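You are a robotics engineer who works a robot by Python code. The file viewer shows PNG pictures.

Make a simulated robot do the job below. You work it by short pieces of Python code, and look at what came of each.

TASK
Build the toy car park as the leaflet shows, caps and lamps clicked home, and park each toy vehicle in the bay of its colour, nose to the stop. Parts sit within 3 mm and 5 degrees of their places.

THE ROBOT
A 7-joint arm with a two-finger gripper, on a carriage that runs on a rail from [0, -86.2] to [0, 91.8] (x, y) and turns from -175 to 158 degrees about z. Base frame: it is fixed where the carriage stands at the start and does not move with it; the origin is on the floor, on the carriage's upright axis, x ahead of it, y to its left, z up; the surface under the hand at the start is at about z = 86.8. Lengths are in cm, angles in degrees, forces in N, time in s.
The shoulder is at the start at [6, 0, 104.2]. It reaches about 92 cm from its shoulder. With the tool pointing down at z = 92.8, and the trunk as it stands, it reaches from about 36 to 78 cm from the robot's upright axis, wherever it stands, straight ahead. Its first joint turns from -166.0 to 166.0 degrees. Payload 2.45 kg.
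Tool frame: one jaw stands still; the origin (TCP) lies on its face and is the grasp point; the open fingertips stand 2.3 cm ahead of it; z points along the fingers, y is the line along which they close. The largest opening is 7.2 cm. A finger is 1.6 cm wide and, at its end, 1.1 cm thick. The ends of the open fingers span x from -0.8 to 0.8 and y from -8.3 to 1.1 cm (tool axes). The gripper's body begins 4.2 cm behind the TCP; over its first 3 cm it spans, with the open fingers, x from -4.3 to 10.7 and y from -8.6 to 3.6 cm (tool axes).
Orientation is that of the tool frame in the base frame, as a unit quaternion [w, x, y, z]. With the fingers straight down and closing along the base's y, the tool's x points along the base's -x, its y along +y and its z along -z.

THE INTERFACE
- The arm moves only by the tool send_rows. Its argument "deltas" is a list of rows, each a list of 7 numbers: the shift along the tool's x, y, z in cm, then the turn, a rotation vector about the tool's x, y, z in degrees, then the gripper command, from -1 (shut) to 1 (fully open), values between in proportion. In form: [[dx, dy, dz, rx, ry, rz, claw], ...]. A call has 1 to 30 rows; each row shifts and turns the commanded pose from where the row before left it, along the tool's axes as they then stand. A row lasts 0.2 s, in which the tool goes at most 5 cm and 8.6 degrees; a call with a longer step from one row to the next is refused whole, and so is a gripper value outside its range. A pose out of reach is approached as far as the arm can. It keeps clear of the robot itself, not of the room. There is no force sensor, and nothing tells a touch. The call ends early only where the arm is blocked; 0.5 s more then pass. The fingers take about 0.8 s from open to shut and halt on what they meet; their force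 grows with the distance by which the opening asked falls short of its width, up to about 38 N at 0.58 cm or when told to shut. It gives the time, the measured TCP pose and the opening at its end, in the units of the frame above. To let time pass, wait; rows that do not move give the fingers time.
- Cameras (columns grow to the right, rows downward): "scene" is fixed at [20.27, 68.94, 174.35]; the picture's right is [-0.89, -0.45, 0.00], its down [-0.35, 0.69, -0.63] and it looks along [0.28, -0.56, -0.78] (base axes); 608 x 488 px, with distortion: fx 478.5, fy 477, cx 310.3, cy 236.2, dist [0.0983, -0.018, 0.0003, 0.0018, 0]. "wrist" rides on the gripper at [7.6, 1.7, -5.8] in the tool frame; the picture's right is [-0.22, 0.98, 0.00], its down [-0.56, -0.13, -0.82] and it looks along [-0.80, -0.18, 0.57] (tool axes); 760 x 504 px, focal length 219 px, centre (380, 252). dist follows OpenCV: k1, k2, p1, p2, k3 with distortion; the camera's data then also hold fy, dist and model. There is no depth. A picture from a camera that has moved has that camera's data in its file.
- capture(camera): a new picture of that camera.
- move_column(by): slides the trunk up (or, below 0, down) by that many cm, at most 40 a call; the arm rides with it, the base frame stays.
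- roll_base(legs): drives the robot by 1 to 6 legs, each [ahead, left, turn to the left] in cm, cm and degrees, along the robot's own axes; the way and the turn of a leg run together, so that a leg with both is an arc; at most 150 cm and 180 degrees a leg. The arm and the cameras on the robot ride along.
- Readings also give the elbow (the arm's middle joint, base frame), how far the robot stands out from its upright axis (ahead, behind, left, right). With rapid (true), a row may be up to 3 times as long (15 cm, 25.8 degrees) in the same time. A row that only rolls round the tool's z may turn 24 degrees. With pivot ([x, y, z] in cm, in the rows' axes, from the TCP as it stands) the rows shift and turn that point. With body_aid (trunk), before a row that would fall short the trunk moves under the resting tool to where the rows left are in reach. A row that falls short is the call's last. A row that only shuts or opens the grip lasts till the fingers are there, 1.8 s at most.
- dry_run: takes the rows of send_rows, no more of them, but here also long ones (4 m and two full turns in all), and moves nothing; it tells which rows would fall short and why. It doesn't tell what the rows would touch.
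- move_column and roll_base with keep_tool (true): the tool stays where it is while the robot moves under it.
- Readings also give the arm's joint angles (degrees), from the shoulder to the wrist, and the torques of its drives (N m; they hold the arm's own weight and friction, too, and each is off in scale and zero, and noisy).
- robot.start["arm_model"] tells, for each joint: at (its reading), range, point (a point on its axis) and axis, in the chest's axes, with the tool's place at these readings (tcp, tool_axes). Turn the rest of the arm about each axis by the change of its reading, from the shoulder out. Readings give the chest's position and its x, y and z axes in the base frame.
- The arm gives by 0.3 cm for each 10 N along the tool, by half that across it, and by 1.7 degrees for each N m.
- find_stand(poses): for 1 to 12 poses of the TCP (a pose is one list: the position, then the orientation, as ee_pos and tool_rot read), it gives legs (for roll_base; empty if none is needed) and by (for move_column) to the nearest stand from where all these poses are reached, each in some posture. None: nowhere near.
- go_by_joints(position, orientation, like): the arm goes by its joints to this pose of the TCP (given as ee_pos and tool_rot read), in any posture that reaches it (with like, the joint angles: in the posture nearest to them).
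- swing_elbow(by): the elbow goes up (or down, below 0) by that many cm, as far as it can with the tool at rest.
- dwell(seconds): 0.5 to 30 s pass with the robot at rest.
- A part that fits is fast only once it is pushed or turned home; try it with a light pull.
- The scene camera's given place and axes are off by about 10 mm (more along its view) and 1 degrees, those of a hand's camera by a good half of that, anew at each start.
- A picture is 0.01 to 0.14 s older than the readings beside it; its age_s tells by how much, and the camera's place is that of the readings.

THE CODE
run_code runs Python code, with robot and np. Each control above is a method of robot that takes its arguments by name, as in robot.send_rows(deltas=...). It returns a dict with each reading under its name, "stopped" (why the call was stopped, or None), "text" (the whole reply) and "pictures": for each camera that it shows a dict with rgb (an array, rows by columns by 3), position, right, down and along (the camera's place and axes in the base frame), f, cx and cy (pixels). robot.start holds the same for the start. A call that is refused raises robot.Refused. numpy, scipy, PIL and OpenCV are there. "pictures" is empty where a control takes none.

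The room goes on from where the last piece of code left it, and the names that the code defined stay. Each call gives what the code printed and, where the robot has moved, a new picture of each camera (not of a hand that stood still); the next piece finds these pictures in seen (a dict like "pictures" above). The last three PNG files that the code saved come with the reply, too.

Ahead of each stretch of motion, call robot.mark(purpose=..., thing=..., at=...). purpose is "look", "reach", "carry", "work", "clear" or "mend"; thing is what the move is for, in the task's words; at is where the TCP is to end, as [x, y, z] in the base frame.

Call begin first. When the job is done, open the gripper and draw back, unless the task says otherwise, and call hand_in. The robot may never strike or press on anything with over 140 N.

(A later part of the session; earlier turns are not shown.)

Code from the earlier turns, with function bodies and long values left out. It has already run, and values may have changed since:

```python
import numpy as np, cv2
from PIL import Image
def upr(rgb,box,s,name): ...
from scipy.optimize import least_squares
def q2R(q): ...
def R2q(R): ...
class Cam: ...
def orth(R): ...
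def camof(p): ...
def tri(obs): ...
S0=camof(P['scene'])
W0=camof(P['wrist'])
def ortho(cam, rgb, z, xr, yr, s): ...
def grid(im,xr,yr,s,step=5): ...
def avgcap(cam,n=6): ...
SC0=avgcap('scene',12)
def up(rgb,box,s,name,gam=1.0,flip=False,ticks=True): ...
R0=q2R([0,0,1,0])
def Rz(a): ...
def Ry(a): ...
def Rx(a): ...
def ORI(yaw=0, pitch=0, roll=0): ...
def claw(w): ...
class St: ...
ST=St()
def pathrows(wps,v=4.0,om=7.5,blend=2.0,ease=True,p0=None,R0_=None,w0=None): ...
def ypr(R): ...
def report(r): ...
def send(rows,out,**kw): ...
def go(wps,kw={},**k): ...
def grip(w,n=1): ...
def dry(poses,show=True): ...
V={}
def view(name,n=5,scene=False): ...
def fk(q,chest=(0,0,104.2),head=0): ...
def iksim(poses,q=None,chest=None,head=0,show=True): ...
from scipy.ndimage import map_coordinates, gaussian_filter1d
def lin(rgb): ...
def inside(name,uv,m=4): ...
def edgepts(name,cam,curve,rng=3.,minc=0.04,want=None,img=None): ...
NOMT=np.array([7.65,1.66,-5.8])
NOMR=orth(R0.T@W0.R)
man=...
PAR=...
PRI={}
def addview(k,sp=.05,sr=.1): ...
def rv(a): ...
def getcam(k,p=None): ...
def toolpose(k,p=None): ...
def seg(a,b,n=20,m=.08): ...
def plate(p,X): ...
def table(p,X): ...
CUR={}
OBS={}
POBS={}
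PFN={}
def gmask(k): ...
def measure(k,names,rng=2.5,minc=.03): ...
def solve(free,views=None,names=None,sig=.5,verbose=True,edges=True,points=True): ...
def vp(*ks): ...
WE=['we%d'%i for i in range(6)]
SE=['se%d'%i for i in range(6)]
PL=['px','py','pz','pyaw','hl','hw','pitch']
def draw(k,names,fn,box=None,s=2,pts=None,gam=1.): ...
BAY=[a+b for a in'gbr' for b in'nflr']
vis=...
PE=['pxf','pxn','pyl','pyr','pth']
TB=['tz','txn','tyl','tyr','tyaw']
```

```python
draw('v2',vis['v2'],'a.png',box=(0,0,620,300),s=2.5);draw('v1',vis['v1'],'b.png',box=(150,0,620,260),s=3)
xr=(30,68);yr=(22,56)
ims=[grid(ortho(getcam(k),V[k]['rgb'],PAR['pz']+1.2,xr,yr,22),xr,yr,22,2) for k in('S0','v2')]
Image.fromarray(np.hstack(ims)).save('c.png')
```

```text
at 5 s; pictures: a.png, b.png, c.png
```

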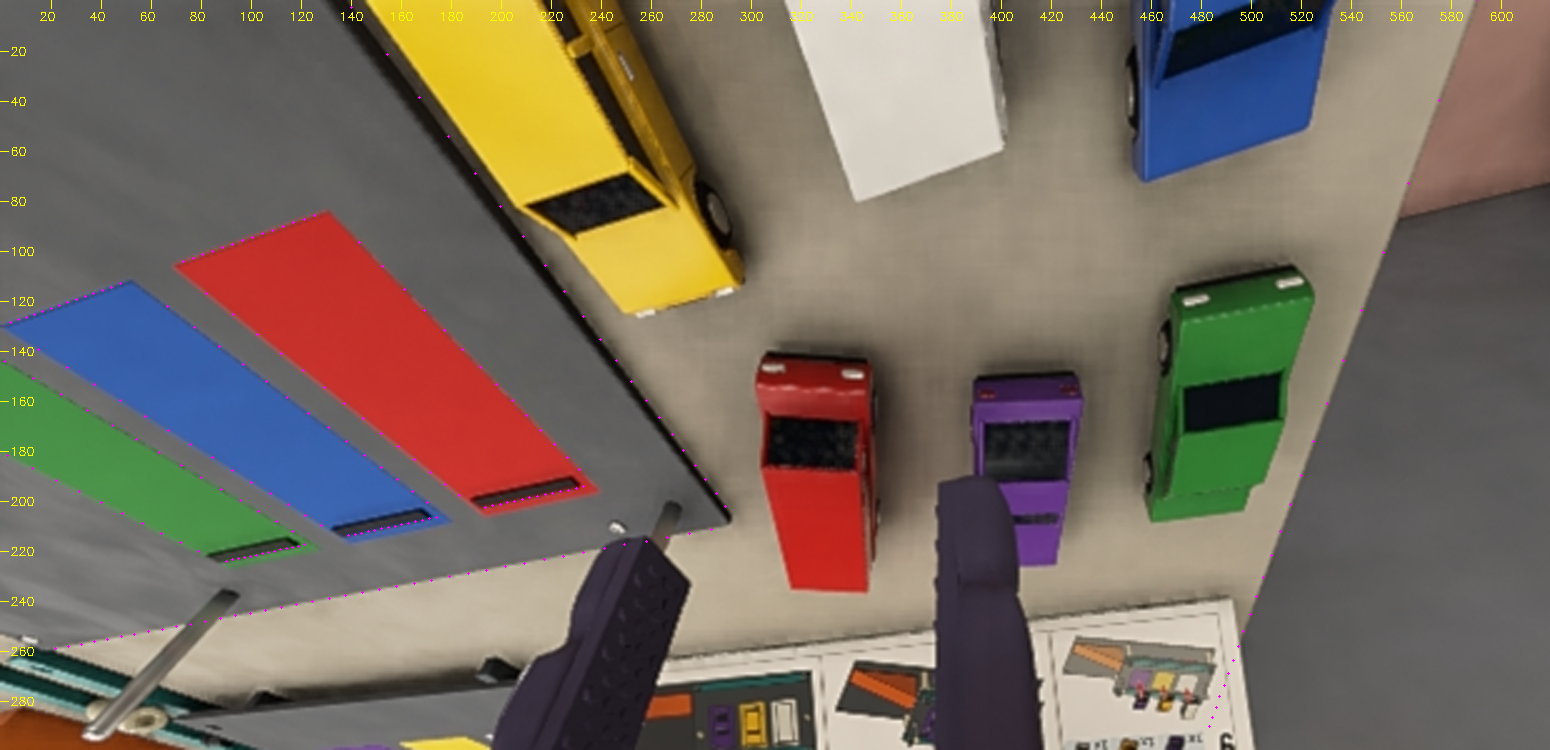

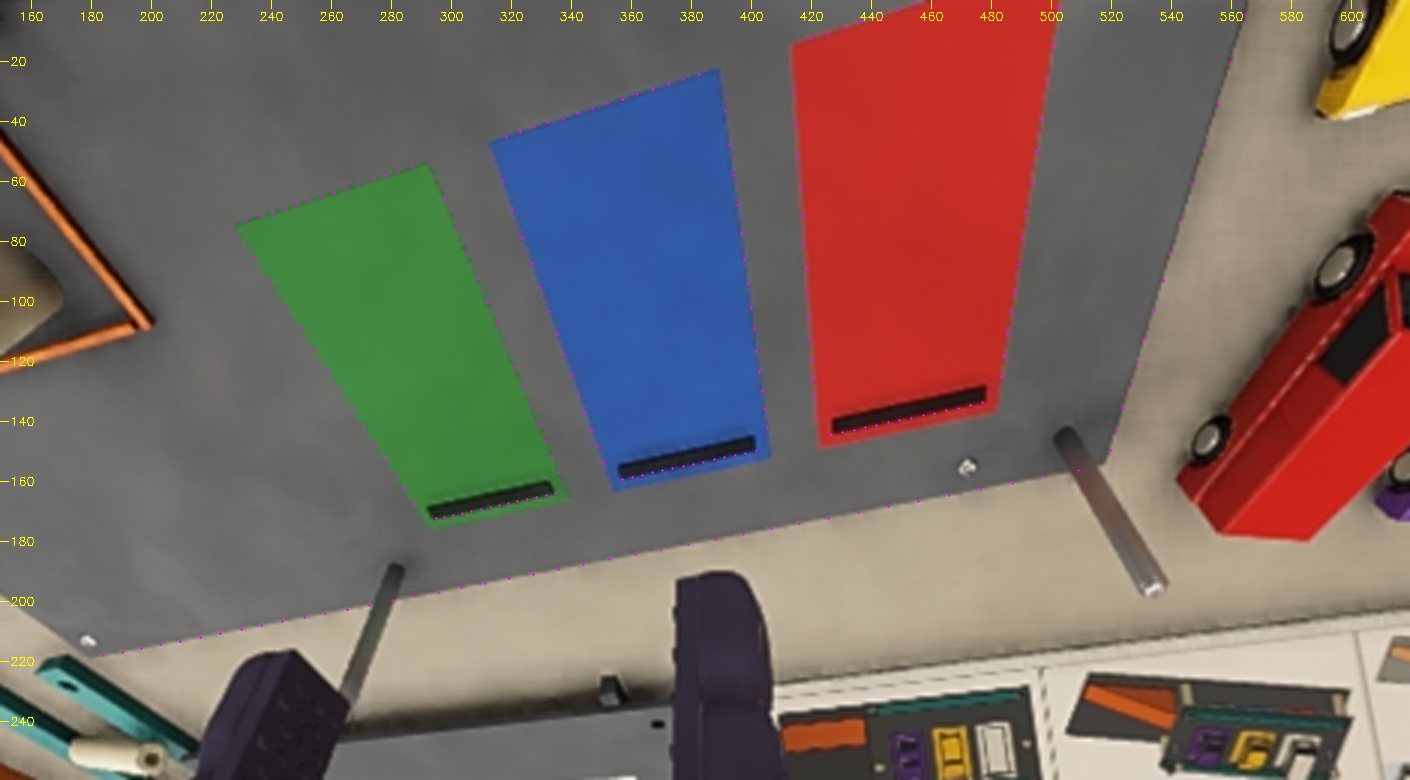

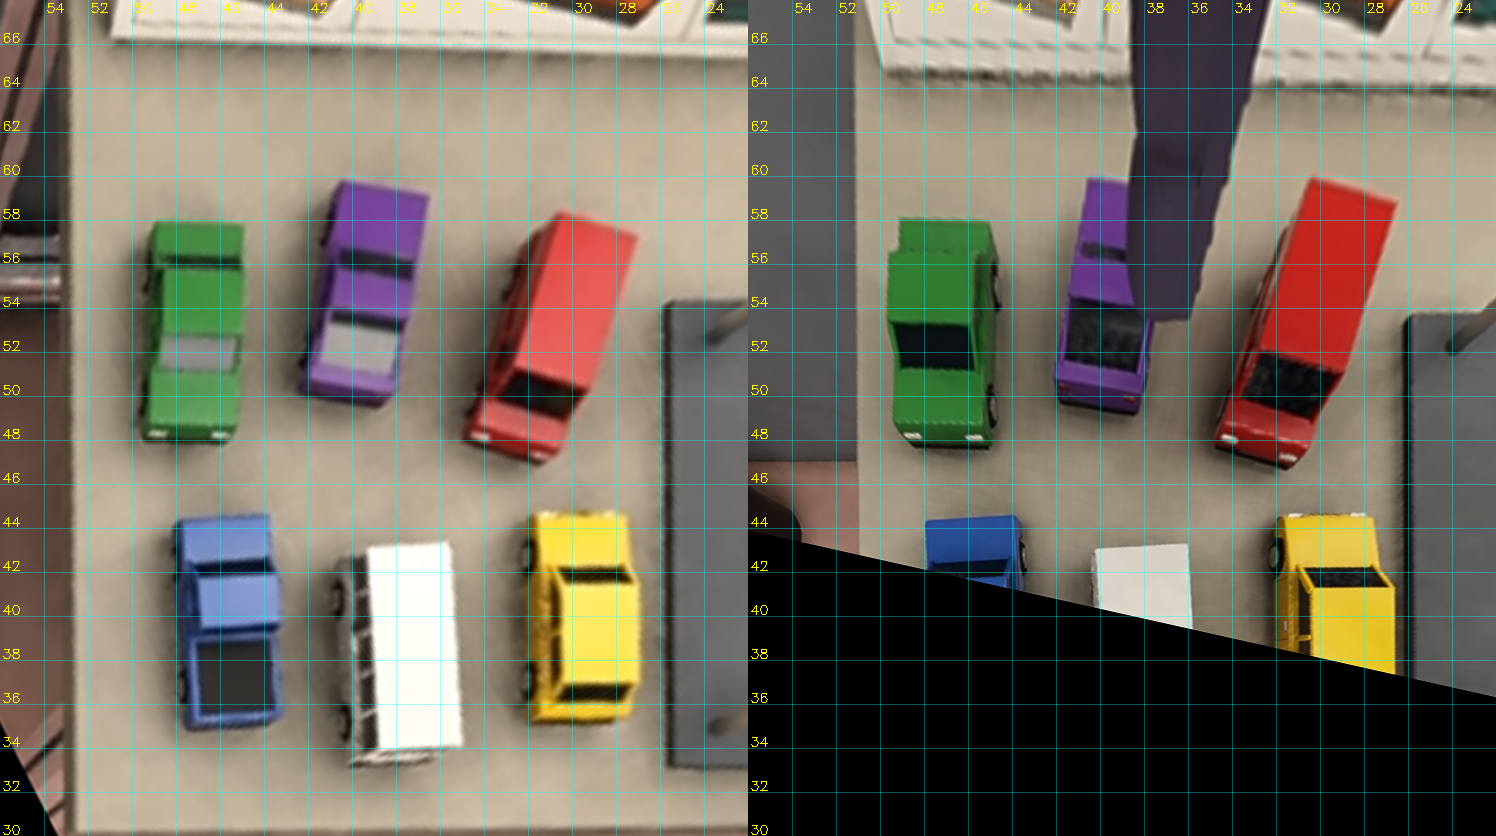

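```python
BAY=[a+b for a in'gbr' for b in'nlr']
for key in list(OBS):
    if key[1] in('gf','bf','rf'): del OBS[key]
vis={k:[n for n in v if n not in('gf','bf','rf')] for k,v in vis.items()}
PAR['px']+=.15;PAR['hl']+=.15;PAR['pxf']-=.15;PAR['pxn']-=.15
PRI['hl']=(5.55,.001)
for rng in(2.5,2):
    for k in vis: measure(k,vis[k],rng)
    solve(PL+PE+TB+WE+SE+vp('v0','v1','v2'),verbose=2*(rng==2))
def toolcam(p=None):
    p=PAR if p is None else p
    return Cam(NOMT+[p['we0'],p['we1'],p['we2']],rv([p['we3'],p['we4'],p['we5']])@NOMR,218.9+p['wf'],218.9+p['wf'],379.5,251.5)
def drawtool(k,X,box,s,gam=.5):
    o=up(V[k]['rgb'],box,s,None,gam=gam)
    for u in toolcam().proj(X): cv2.circle(o,(int(round((u[0]-box[0]+.5)*s-.5)),int(round((u[1]-box[1]+.5)*s-.5))),1,(0,255,0),-1)
    return o
def padlines(y): return np.vstack([seg([.8,y,2.3],[.8,y,-2.3],24,0),seg([-.8,y,2.3],[-.8,y,-2.3],24,0),seg([.8,y,2.3],[-.8,y,2.3],9,0)])
for k,fn in(('v0','a.png'),('v2','b.png')):
    Image.fromarray(drawtool(k,np.vstack([padlines(0),padlines(-V[k]['w']),seg([.8,0,2.3],[.8,1.1,2.3],6,0)]),(160,175,440,360),5)).save(fn)
```

```text
px=45.73(0.56) py=8.30(0.56) pz=87.43(0.56) pyaw=0.01(0.10) hl=5.55(0.00) hw=3.31(0.01) pitch=8.49(0.01) pxf=8.94(0.03) pxn=-12.58(0.04) pyl=16.44(0.03) pyr=-34.46(0.06) pth=0.72(0.03) tz=87.91(0.82) txn=30.48(0.56) tyl=51.31(0.67) tyr=-52.10(0.93) tyaw=0.04(0.10) we0=0.03(0.56) we1=0.07(0.56) we2=-0.42(0.56) we3=-0.12(0.07) we4=-0.04(0.09) we5=0.10(0.11) se0=0.26(0.59) se1=-0.59(0.58) se2=-2.72(0.64) se3=-0.60(0.16) se4=0.58(0.12) se5=0.00(0.10) v0_0=-0.01(0.05) v0_1=0.01(0.05) v0_2=-0.05(0.04) v0_3=-0.03(0.08) v0_4=0.04(0.08) v0_5=-0.02(0.07) v1_0=0.01(0.04) v1_1=-0.04(0.04) v1_2=0.05(0.04) v1_3=0.02(0.07) v1_4=-0.04(0.08) v1_5=0.03(0.06) v2_0=-0.00(0.05) v2_1=0.03(0.05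) v2_2=-0.00(0.04) v2_3=0.02(0.07) v2_4=-0.00(0.08) v2_5=-0.02(0.07)
  v0 gl:0.0 gr:0.1 bl:-0.0 br:-0.0 rr:0.2 pr:-0.0 tr:0.0 pf:0.0
  v1 gn:0.0 gl:-0.0 gr:0.0 bn:-0.0 bl:-0.1 br:-0.0 rn:-0.0 rl:0.0 rr:0.1 pf:-0.1 pl:-0.1
  v2 gl:0.1 gr:0.1 bn:-0.0 bl:-0.0 br:-0.1 rn:-0.0 rl:0.0 rr:-0.1 pf:0.0 plb:-0.0 tl:0.1
  S0 gn:0.0 gl:0.0 gr:-0.1 bn:-0.0 bl:-0.1 br:-0.1 rn:-0.0 rl:-0.1 rr:-0.0 pf:0.0 pnb:0.0 plb:0.1 pr:0.0 tn:0.0 tr:0.0
at 5 s; pictures: a.png, b.png
```

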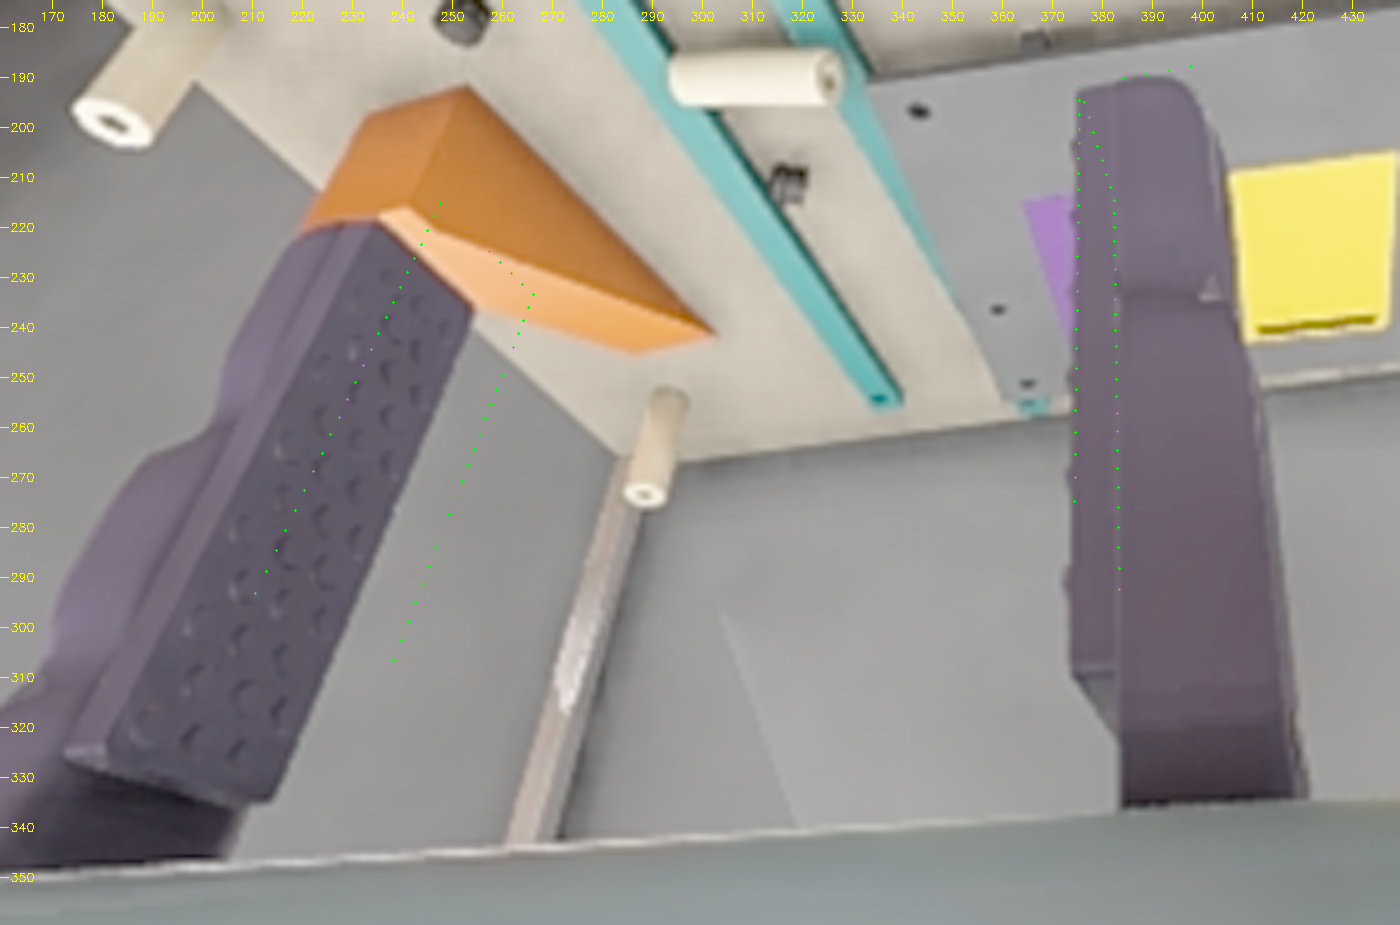

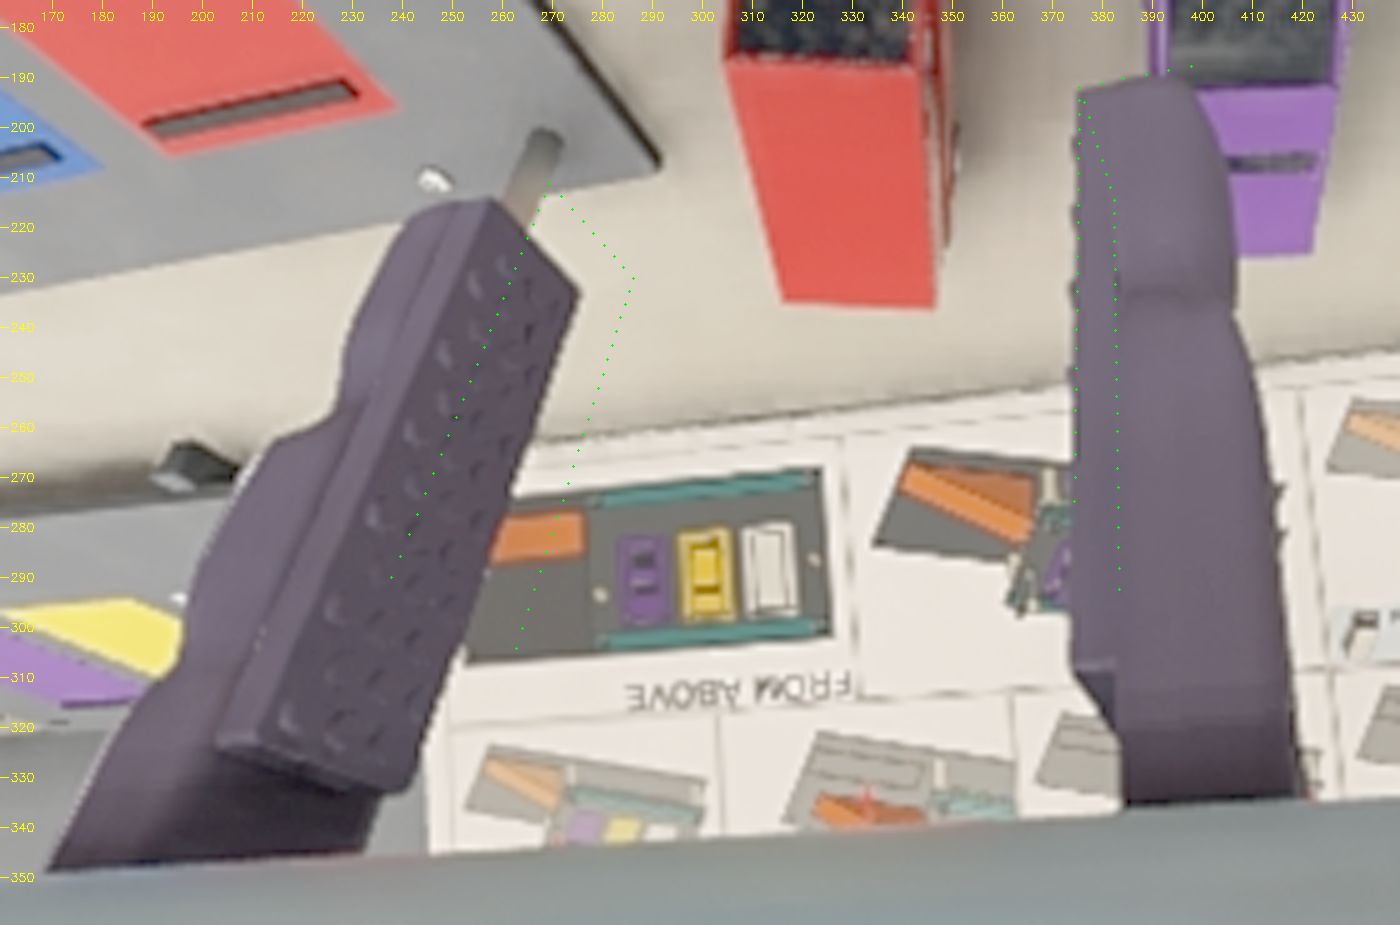

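```python
fo=[((1,0,1),0,(375,192.3)),((1,0,0),0,(374,308.5)),
((1,1,1),7.2,(235.5,218.7)),((-1,1,1),7.2,(254.5,236.5)),((1,1,0),7.2,(180.5,326)),((-1,1,0),7.2,(214,334.5)),
((1,1,1),5.85,(257.5,214.3)),((-1,1,1),5.85,(276,233)),((1,1,0),5.85,(210,324)),((-1,1,0),5.85,(241,332.5))]
def fres(x):
    p=dict(PAR);p['we0'],p['we1'],p['we2']=x[:3];c=toolcam(p);r=[]
    for (sx,mv,tip),w,uv in fo:
        r+=list(c.proj([sx*x[3],(-w-x[5]) if mv else x[5],2.3 if tip else x[4]])-uv)
    return np.r_[r,(x[3]-.8)/.05,(x[5]-.03)/.1]
s=least_squares(fres,[0,0,0,.8,-3,0]);print(s.x.round(3),np.sqrt(np.diag(np.linalg.inv(s.jac.T@s.jac)))*.5,s.fun)
```

```text
[-0.45  0.09  0.19  0.76 -3.15  0.12] [0.07 0.05 0.08 0.01 0.06 0.03] [ 0.24  0.62 -0.21  0.4  -0.49 -0.37  0.38 -0.1  -0.31 -0.84 -0.24  0.93  0.43 -0.12 -0.08  0.02  0.47 -1.38 -0.1   0.99 -0.81  0.94]
at 5 s; pictures: none, as the robot has not moved
```

```python
PRI['we0']=(-.45,.1);PRI['we1']=(.09,.07);PRI['we2']=(.19,.08);PRI['pz']=(86.8,.07)
CUR['tn']=lambda p: table(p,seg([p['txn'],p['tyr'],-p['pth']],[p['txn'],p['tyl'],-p['pth']],40,.02))
def table(p,X): return np.asarray(X,float)@Rz(p['tyaw']).T+[0,0,p['pz']-p['pth']]
CUR['tn']=lambda p: table(p,seg([p['txn'],p['tyr'],0],[p['txn'],p['tyl'],0],40,.02))
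TB=['txn','tyl','tyr','tyaw']
solve(PL+PE+TB+WE+SE+vp('v0','v1','v2'),verbose=1)
def T3(**o):
    X,e=tri([(getcam(k),np.array(uv,float)) for k,uv in o.items()]);print(X,e);return X
up(V['v2']['rgb'],(440,95,540,215),8,'a.png',gam=.8)
up(V['S0']['rgb'],(160,355,230,420),14,'b.png',gam=.8)
```

```text
px=46.22(0.11) py=8.30(0.08) pz=86.80(0.06) pyaw=0.01(0.10) hl=5.55(0.00) hw=3.31(0.01) pitch=8.49(0.01) pxf=8.96(0.03) pxn=-12.60(0.03) pyl=16.45(0.03) pyr=-34.48(0.06) pth=0.72(0.03) txn=31.08(0.12) tyl=52.06(0.14) tyr=-53.60(0.20) tyaw=0.04(0.10) we0=-0.45(0.10) we1=0.09(0.07) we2=0.19(0.06) we3=-0.11(0.07) we4=-0.05(0.09) we5=0.10(0.12) se0=0.71(0.24) se1=-0.75(0.15) se2=-2.91(0.29) se3=-0.39(0.12) se4=0.61(0.12) se5=0.03(0.10) v0_0=-0.01(0.05) v0_1=0.01(0.05) v0_2=-0.04(0.04) v0_3=-0.06(0.07) v0_4=0.04(0.08) v0_5=-0.02(0.07) v1_0=0.01(0.04) v1_1=-0.05(0.04) v1_2=0.04(0.04) v1_3=0.03(0.07) v1_4=-0.04(0.08) v1_5=0.04(0.06) v2_0=-0.00(0.05) v2_1=0.03(0.05) v2_2=-0.01(0.04) v2_3=0.04(0.07) v2_4=-0.00(0.08) v2_5=-0.01(0.07)
at 5 s; pictures: a.png, b.png
```

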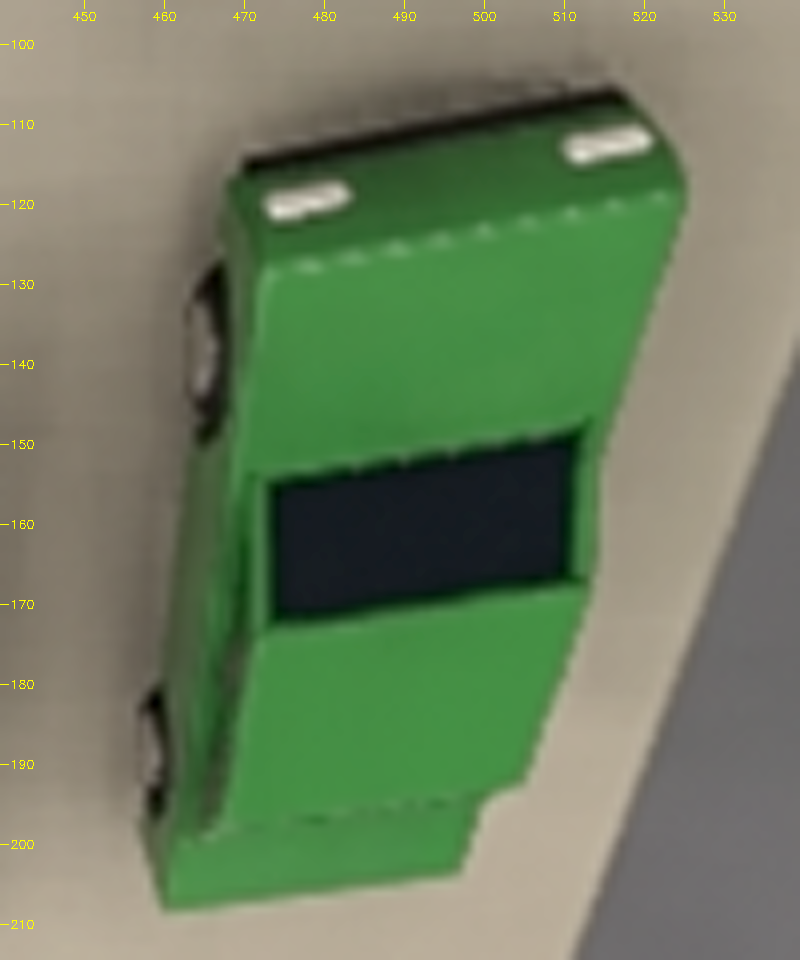

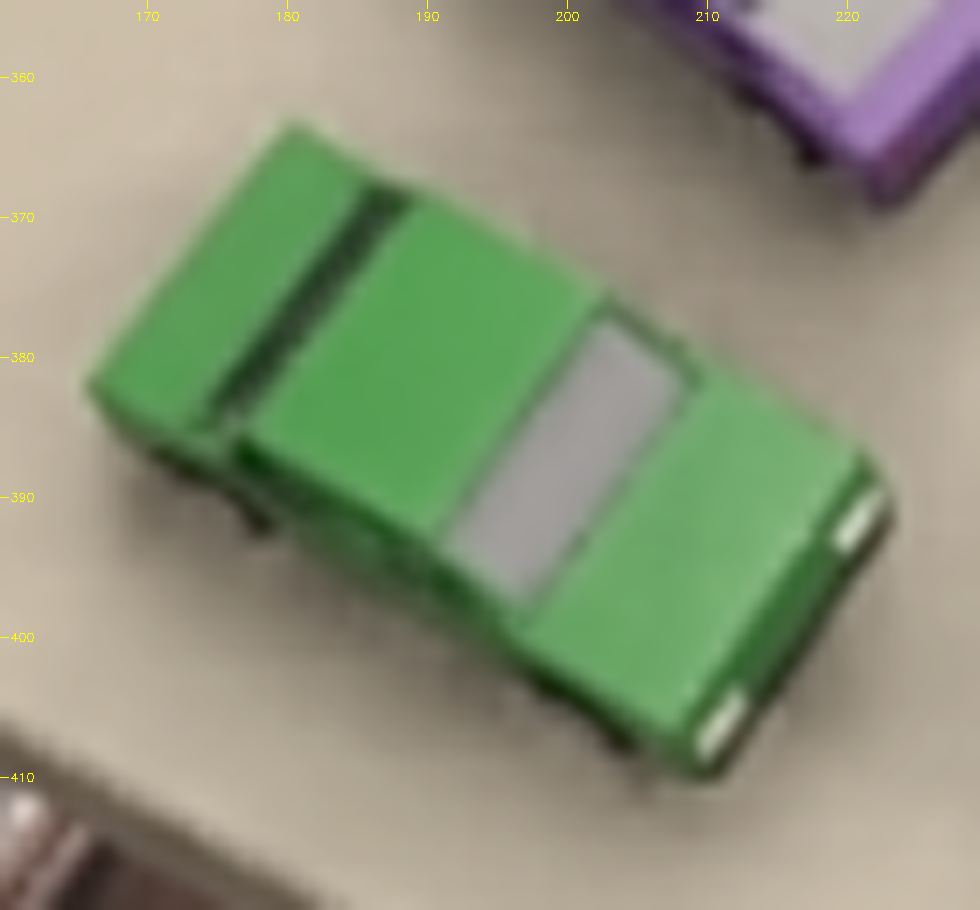

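```python
a=T3(v2=(477.7,119.5),S0=(220.8,391.4));b=T3(v2=(515.5,112.5),S0=(211,406.3))
c=T3(v2=(460,208.3),S0=(180.5,362.8));d=T3(v2=(497,203.7),S0=(166,381.7))
T3(v2=(472,173),S0=(202.5,375.5));T3(v2=(512.7,167.5),S0=(190.5,393.3))
print((a+b)/2,(c+d)/2,np.degrees(np.arctan2(*((c+d-a-b)[[1,0]]))))
print(getcam('v2').onz(np.array([[470,114.5],[516.5,105.3]]),86.6))
# stop
print(getcam('v1').onz(np.array([[427,139],[478,128.5],[356,155],[401,145]]),86.8),getcam('v1').onz(np.array([[427,144.5],[478.5,134]]),87.1))
print(getcam('v1').onz(np.array([[422.5,149],[482.5,137],[354,163.5],[406.5,152.5]]),86.8))
up(V['v2']['rgb'],(120,180,250,225),10,'a.png',gam=.7)
```

```text
[48.76 45.71 87.73] [array([-0.1,  0.4]), array([0.1, 0.1])]
[48.87 48.59 87.68] [array([ 0. , -0.1]), array([-0., -0.])]
[57.95 44.78 88.47] [array([-0.3,  0.4]), array([0. , 0.3])]
[58.07 48.72 88.52] [array([-0.2,  0.2]), array([0. , 0.1])]
[52.62 45.27 89.44] [array([-0.4,  0.8]), array([0.2, 0.4])]
[52.67 48.73 89.52] [array([ 0.2, -0.3]), array([-0.1, -0.1])]
[48.82 47.15 87.71] [58.01 46.75 88.49] -2.4719692412057346
[[48.77 45.38 86.6 ]
 [48.89 49.02 86.6 ]]
[[50.78 14.08 86.8 ]
 [50.84 19.6  86.8 ]
 [50.86  5.58 86.8 ]
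 [50.83 11.09 86.8 ]] [[51.26 14.03 87.1 ]
 [51.31 19.64 87.1 ]]
[[51.88 13.51 86.8 ]
 [51.94 20.22 86.8 ]
 [51.9   4.98 86.8 ]
 [51.9  11.6  86.8 ]]
at 5 s; pictures: a.png
```

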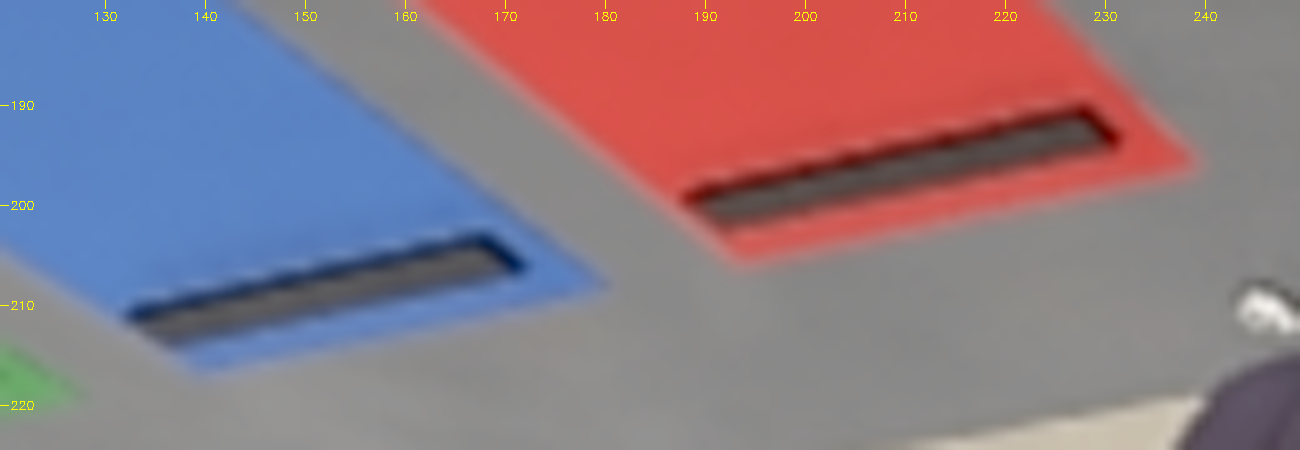

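```python
def rect(k,quad,size):
    H=cv2.getPerspectiveTransform(np.float32(quad),np.float32([[0,0],[size[0],0],size,[0,size[1]]]))
    return cv2.warpPerspective(V[k]['rgb'],H,size,flags=cv2.INTER_LANCZOS4)
a=up(V['v2']['rgb'],(245,260,335,315),14,None,ticks=False)[::-1,::-1]
b=up(V['v0']['rgb'],(548,152,660,207),11.25,None,ticks=False)[::-1,::-1]
Image.fromarray(np.vstack([a[:,:1260],b[:,:1260]])).save('a.png')
up(V['v1']['rgb'],(405,222,505,275),14,'b.png')
```

```text
at 5 s; pictures: a.png, b.png
```

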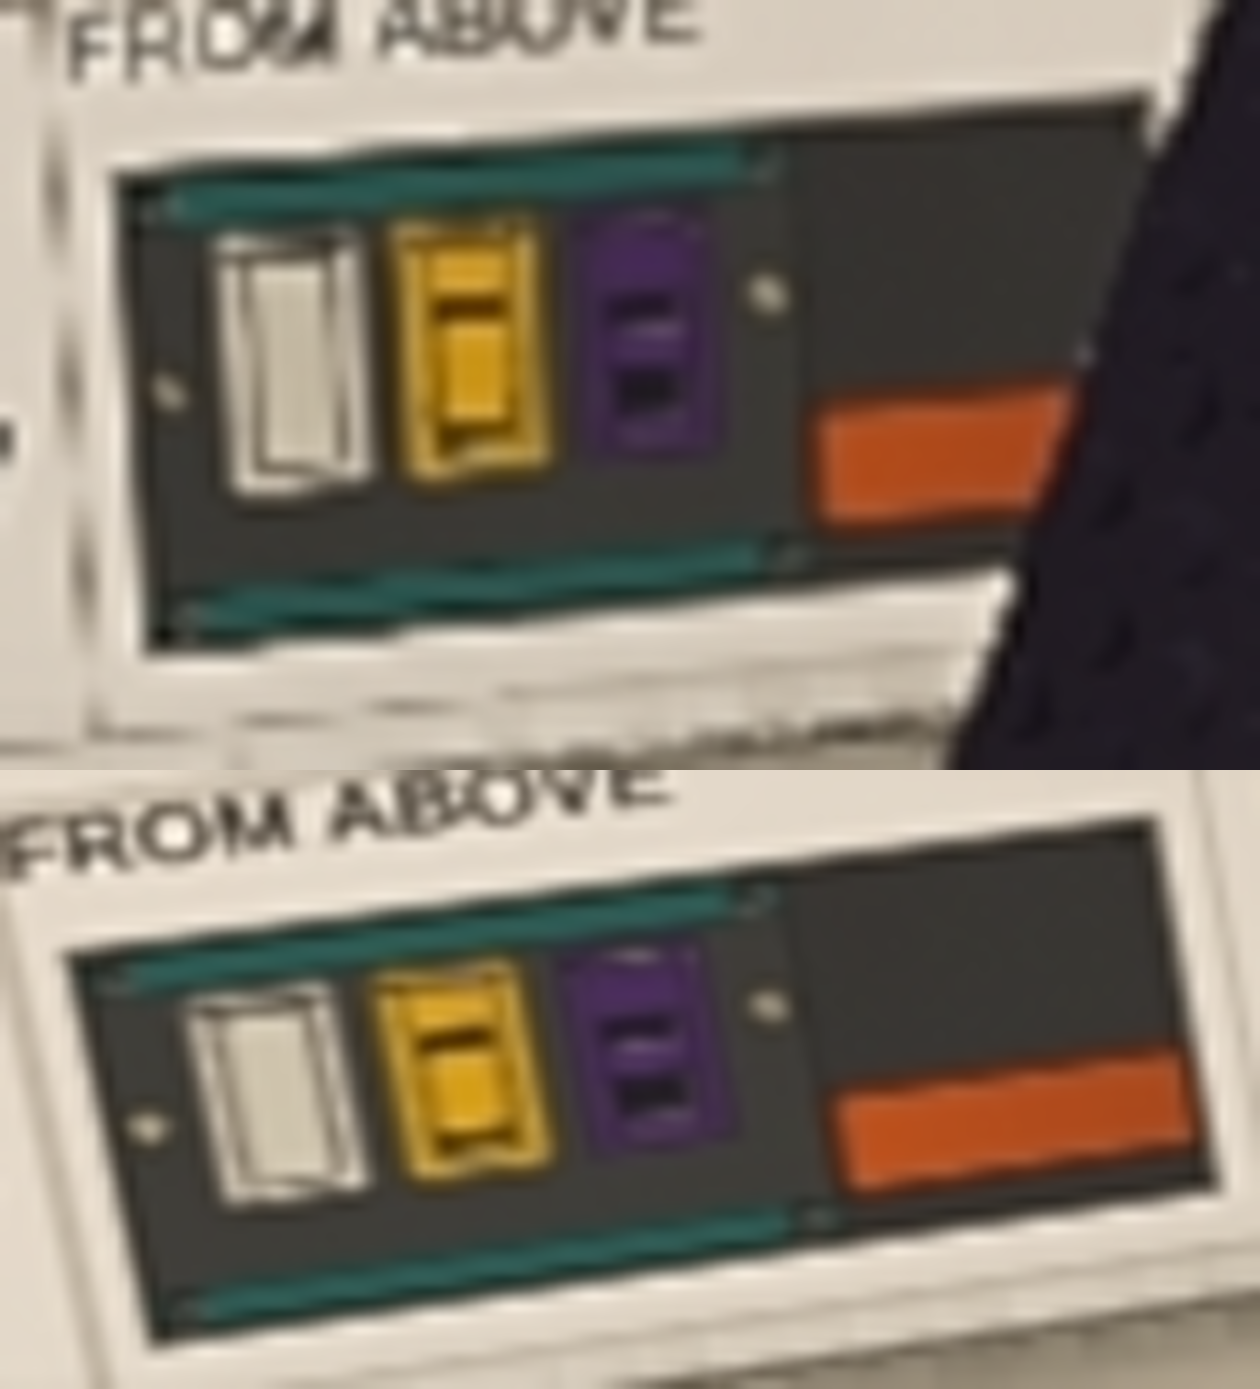

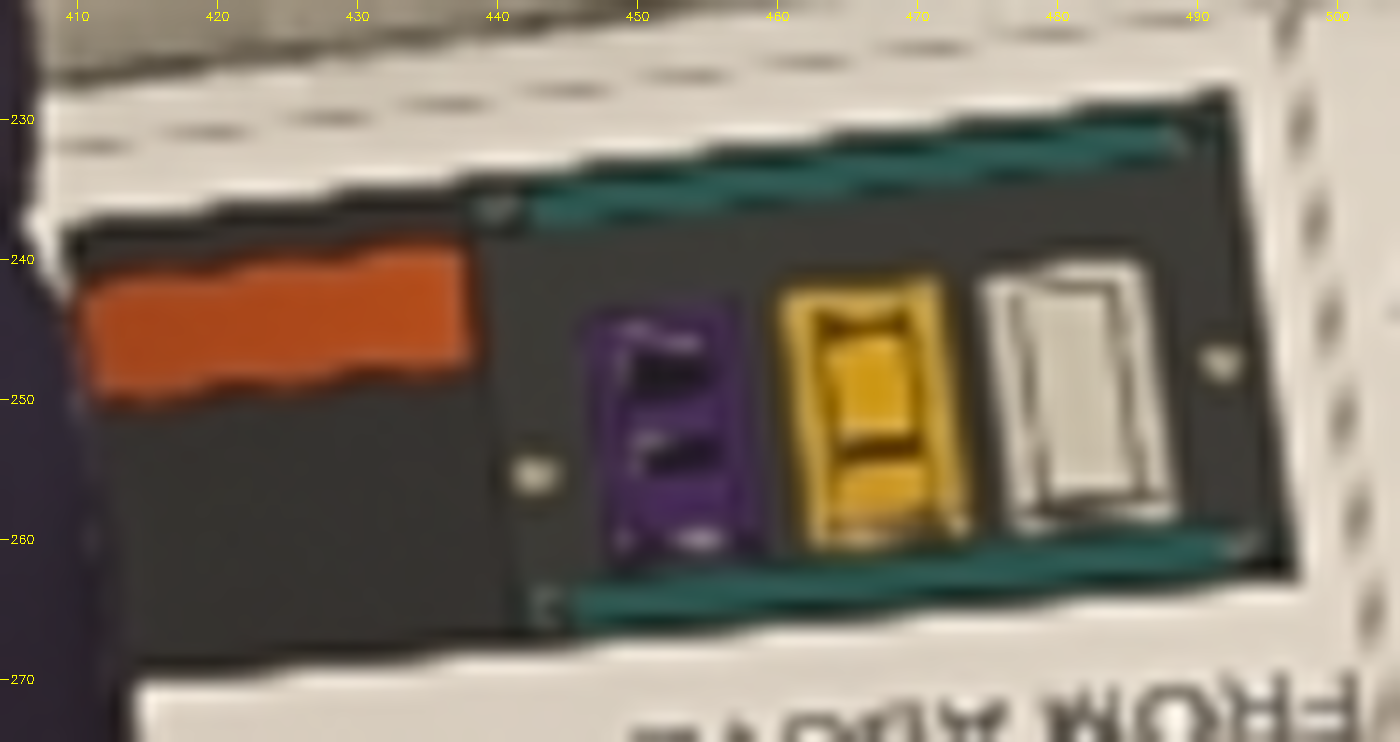

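```python
def at(c,R,off): return np.array(c,float)+R@np.array(off,float)
Rg=ORI(-2.4); cg=np.array([53.42,46.95,89.0])
go([(at(cg,Rg,[0,2.55,-7]),Rg,5.3),(at(cg,Rg,[0,2.55,-4]),Rg,5.3,2)]); view('v3');addview('v3')
Image.fromarray(grid(ortho(getcam('v3'),V['v3']['rgb'],88.3,(44,62),(38,54),50),(44,62),(38,54),50,1)).save('a.png')
print(toolpose('v3')[0]-ST.p)
```

```text
t 7.0 ee [53.53 49.59 93.06] err [0.   0.09 0.06] rerr [-0.23  0.12 -0.01] w 5.31 stop None
   q [-45.4, 61.2, 2.1, 51.9, -24.6, 79.4, 27.0] tq [0.07, -30.17, -0.08, -7.67, -0.01, -0.02, -0.01] chest [0.05, 0.04, 104.28]
[-0.01  0.01  0.1 ]
at 7 s; pictures: scene, wrist, a.png
```

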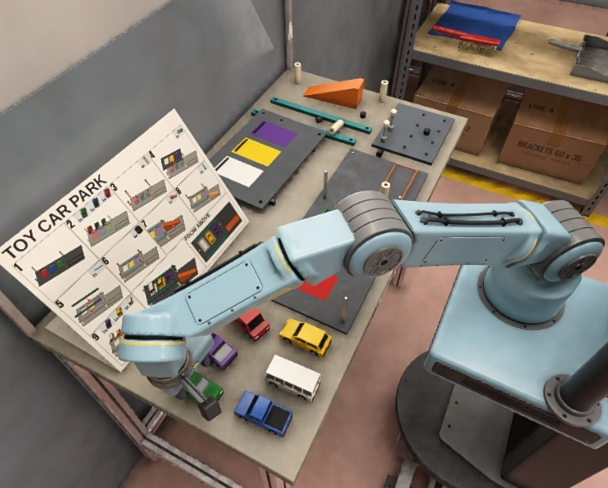

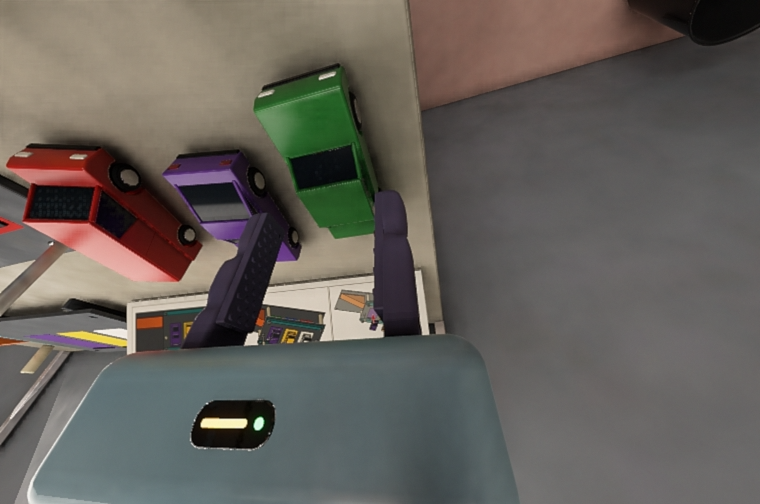

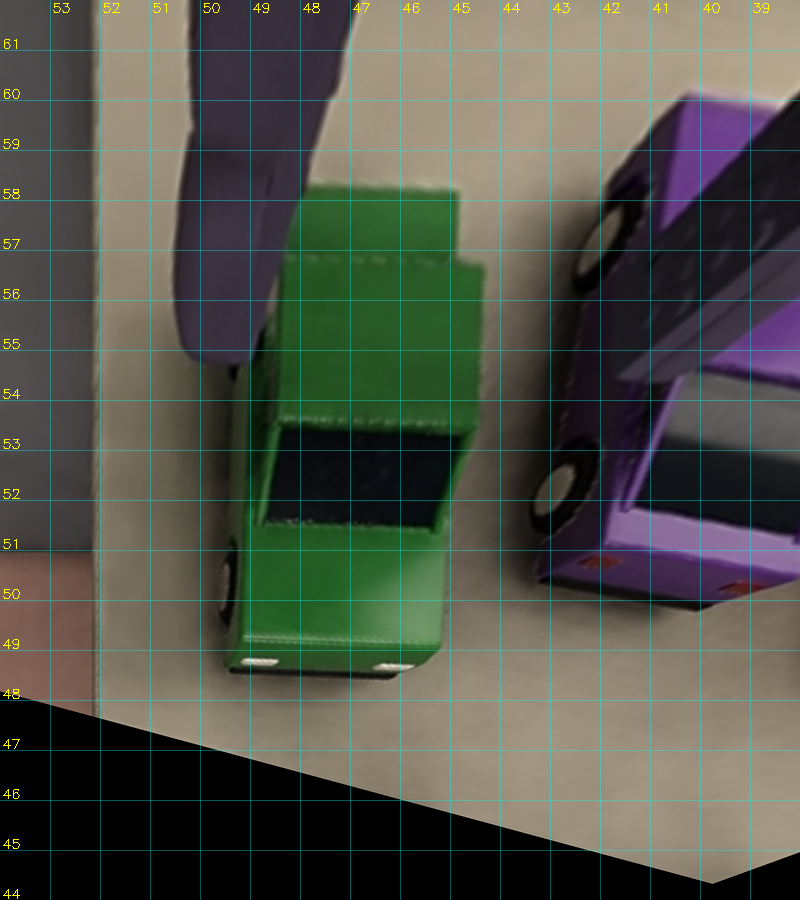

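```python
go([(at(cg,Rg,[0,2.45,-1]),Rg,5.2,2.5),(at(cg,Rg,[0,2.12,0]),Rg,4.7,1)])
grip(3.5); view('g1')
```

```text
t 8.7 ee [53.53 49.12 89.21] err [0.02 0.05 0.21] rerr [-0.11  0.12 -0.01] w 4.72 stop None
   q [-45.0, 63.3, 2.4, 54.6, -22.9, 73.3, 29.2] tq [-0.31, -29.37, -0.16, -7.68, -0.07, -0.01, -0.05] chest [0.05, 0.04, 104.28]
t 9.8 ee [53.5  49.11 89.21] err [-0.01  0.04  0.21] rerr [-0.11  0.12 -0.01] w 4.01 stop None
   q [-45.0, 63.2, 2.4, 54.7, -22.9, 73.3, 29.2] tq [-0.32, -30.63, -0.03, -7.53, 0.04, -0.1, 0.01] chest [0.05, 0.04, 104.28]
at 10 s; pictures: scene, wrist
```

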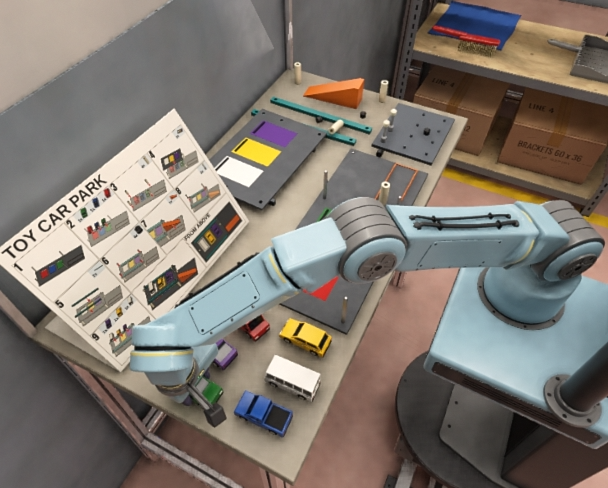

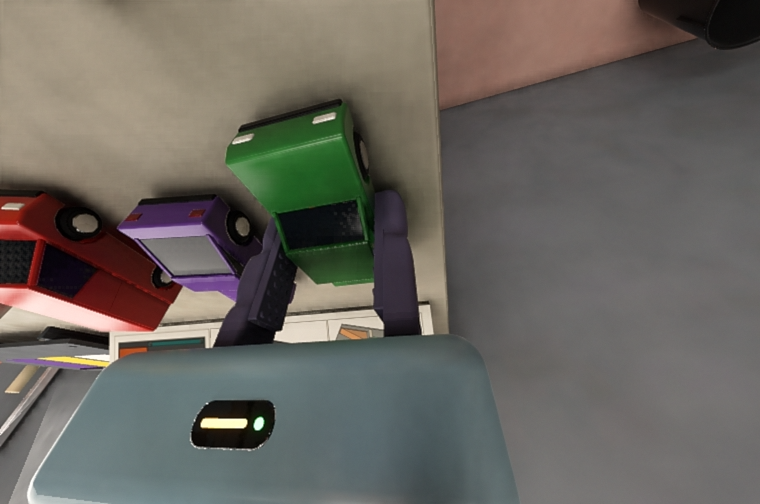

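```python
def mosaic(items,fn,half=14,s=12,gam=.8,cols=4):
    tiles=[]
    for k,uv in items:
        x0,y0=int(round(uv[0]))-half,int(round(uv[1]))-half
        im=cv2.copyMakeBorder(V[k]['rgb'],100,100,100,100,cv2.BORDER_CONSTANT)[y0+100:y0+100+2*half,x0+100:x0+100+2*half]
        o=cv2.resize(im,None,fx=s,fy=s,interpolation=cv2.INTER_CUBIC);o=np.ascontiguousarray((255*(o/255.)**gam).astype(np.uint8))
        st=5 if s>=8 else 10
        for x in range((x0//st+1)*st,x0+2*half,st):
            c=int((x-x0+.5)*s); cv2.line(o,(c,0),(c,6),(255,255,0),1); cv2.putText(o,str(x),(c-12,18),0,.38,(255,255,0),1)
        for y in range((y0//st+1)*st,y0+2*half,st):
            c=int((y-y0+.5)*s); cv2.line(o,(0,c),(6,c),(255,255,0),1); cv2.putText(o,str(y),(8,c+4),0,.38,(255,255,0),1)
        cv2.drawMarker(o,(int(round((uv[0]-x0+.5)*s-.5)),int(round((uv[1]-y0+.5)*s-.5))),(255,0,255),cv2.MARKER_CROSS,7,1)
        cv2.putText(o,k,(o.shape[1]-50,o.shape[0]-6),0,.5,(0,255,255),1);o[-1]=0;o[:,-1]=0;tiles.append(o)
    while len(tiles)%cols: tiles.append(tiles[0]*0)
    Image.fromarray(np.vstack([np.hstack(tiles[i:i+cols]) for i in range(0,len(tiles),cols)])).save(fn)
A=T3(v0=(468,135),v2=(37.5,292),S0=(325,171))
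B=T3(v1=(534.5,195.5),S0=(261.5,261.8))
C=T3(v1=(37,27),S0=(399.5,196.5))
D=getcam('S0').onz(np.array([345.5,298.]),A[2]);print(D)
mosaic([(k,getcam(k).proj(X)) for k,X in(('v0',A),('v2',A),('S0',A),('v1',B),('S0',B),('v1',C),('S0',C),('S0',D))],'a.png')
```

```text
[53.48 -6.24 95.48] [array([-0.2,  0.8]), array([0.5, 0.3]), array([0.4, 0.4])]
[53.42 22.8  95.61] [array([-0.,  0.]), array([0., 0.])]
[35.47 -5.87 95.97] [array([-1. ,  1.3]), array([-0. ,  0.4])]
[35.48 22.77 95.48]
at 10 s; pictures: a.png
```

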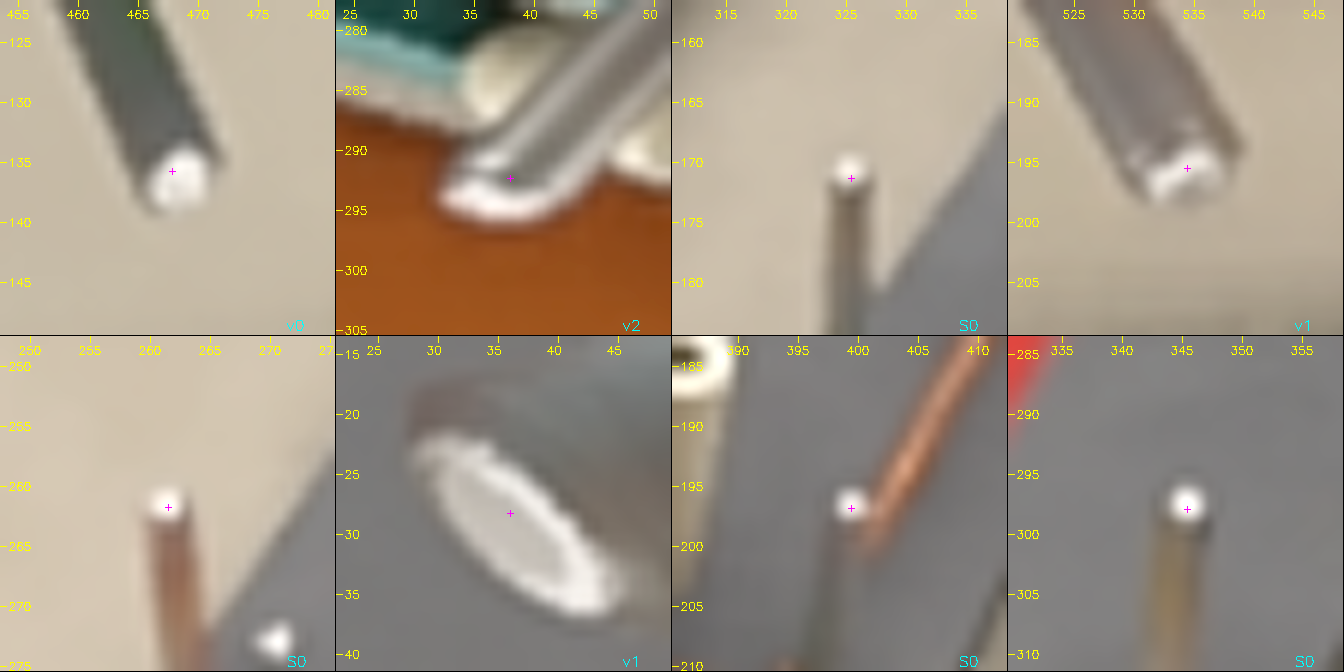

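```python
def boxpts(c,Rb,lo,hi,n=8):
    import itertools
    cs=np.array(list(itertools.product(*zip(lo,hi))));o=[]
    for i in range(8):
        for j in range(i):
            if (cs[i]!=cs[j]).sum()==1:o.append(seg(cs[i],cs[j],n,0))
    return np.vstack(o)@Rb.T+c
HOUS=boxpts(NOMT,NOMR,(-3.0,-1.9,-2.3),(1.25,2.1,0))
V['g1']['scene']=seen['scene']['rgb']
tiles=[]
for k in('v0','v1','v2','g1'):
    tp,tR=toolpose(k);V['Stmp']=dict(rgb=V[k]['scene']);u=getcam('S').proj(tp+tR@[3,0,-7])
    box=(int(u[0])-50,max(0,int(u[1])-45),int(u[0])+50,max(0,int(u[1])-45)+90)
    tiles.append(draw('Stmp',[],None,box,7,pts=HOUS@tR.T+tp,gam=.6))
Image.fromarray(np.vstack([np.hstack(tiles[:2]),np.hstack(tiles[2:])])).save('a.png');print(HOUS.min(0),HOUS.max(0))
```

```text
[ 6.2  -1.53 -8.84] [11.21  3.53 -4.24]
at 10 s; pictures: a.png
```

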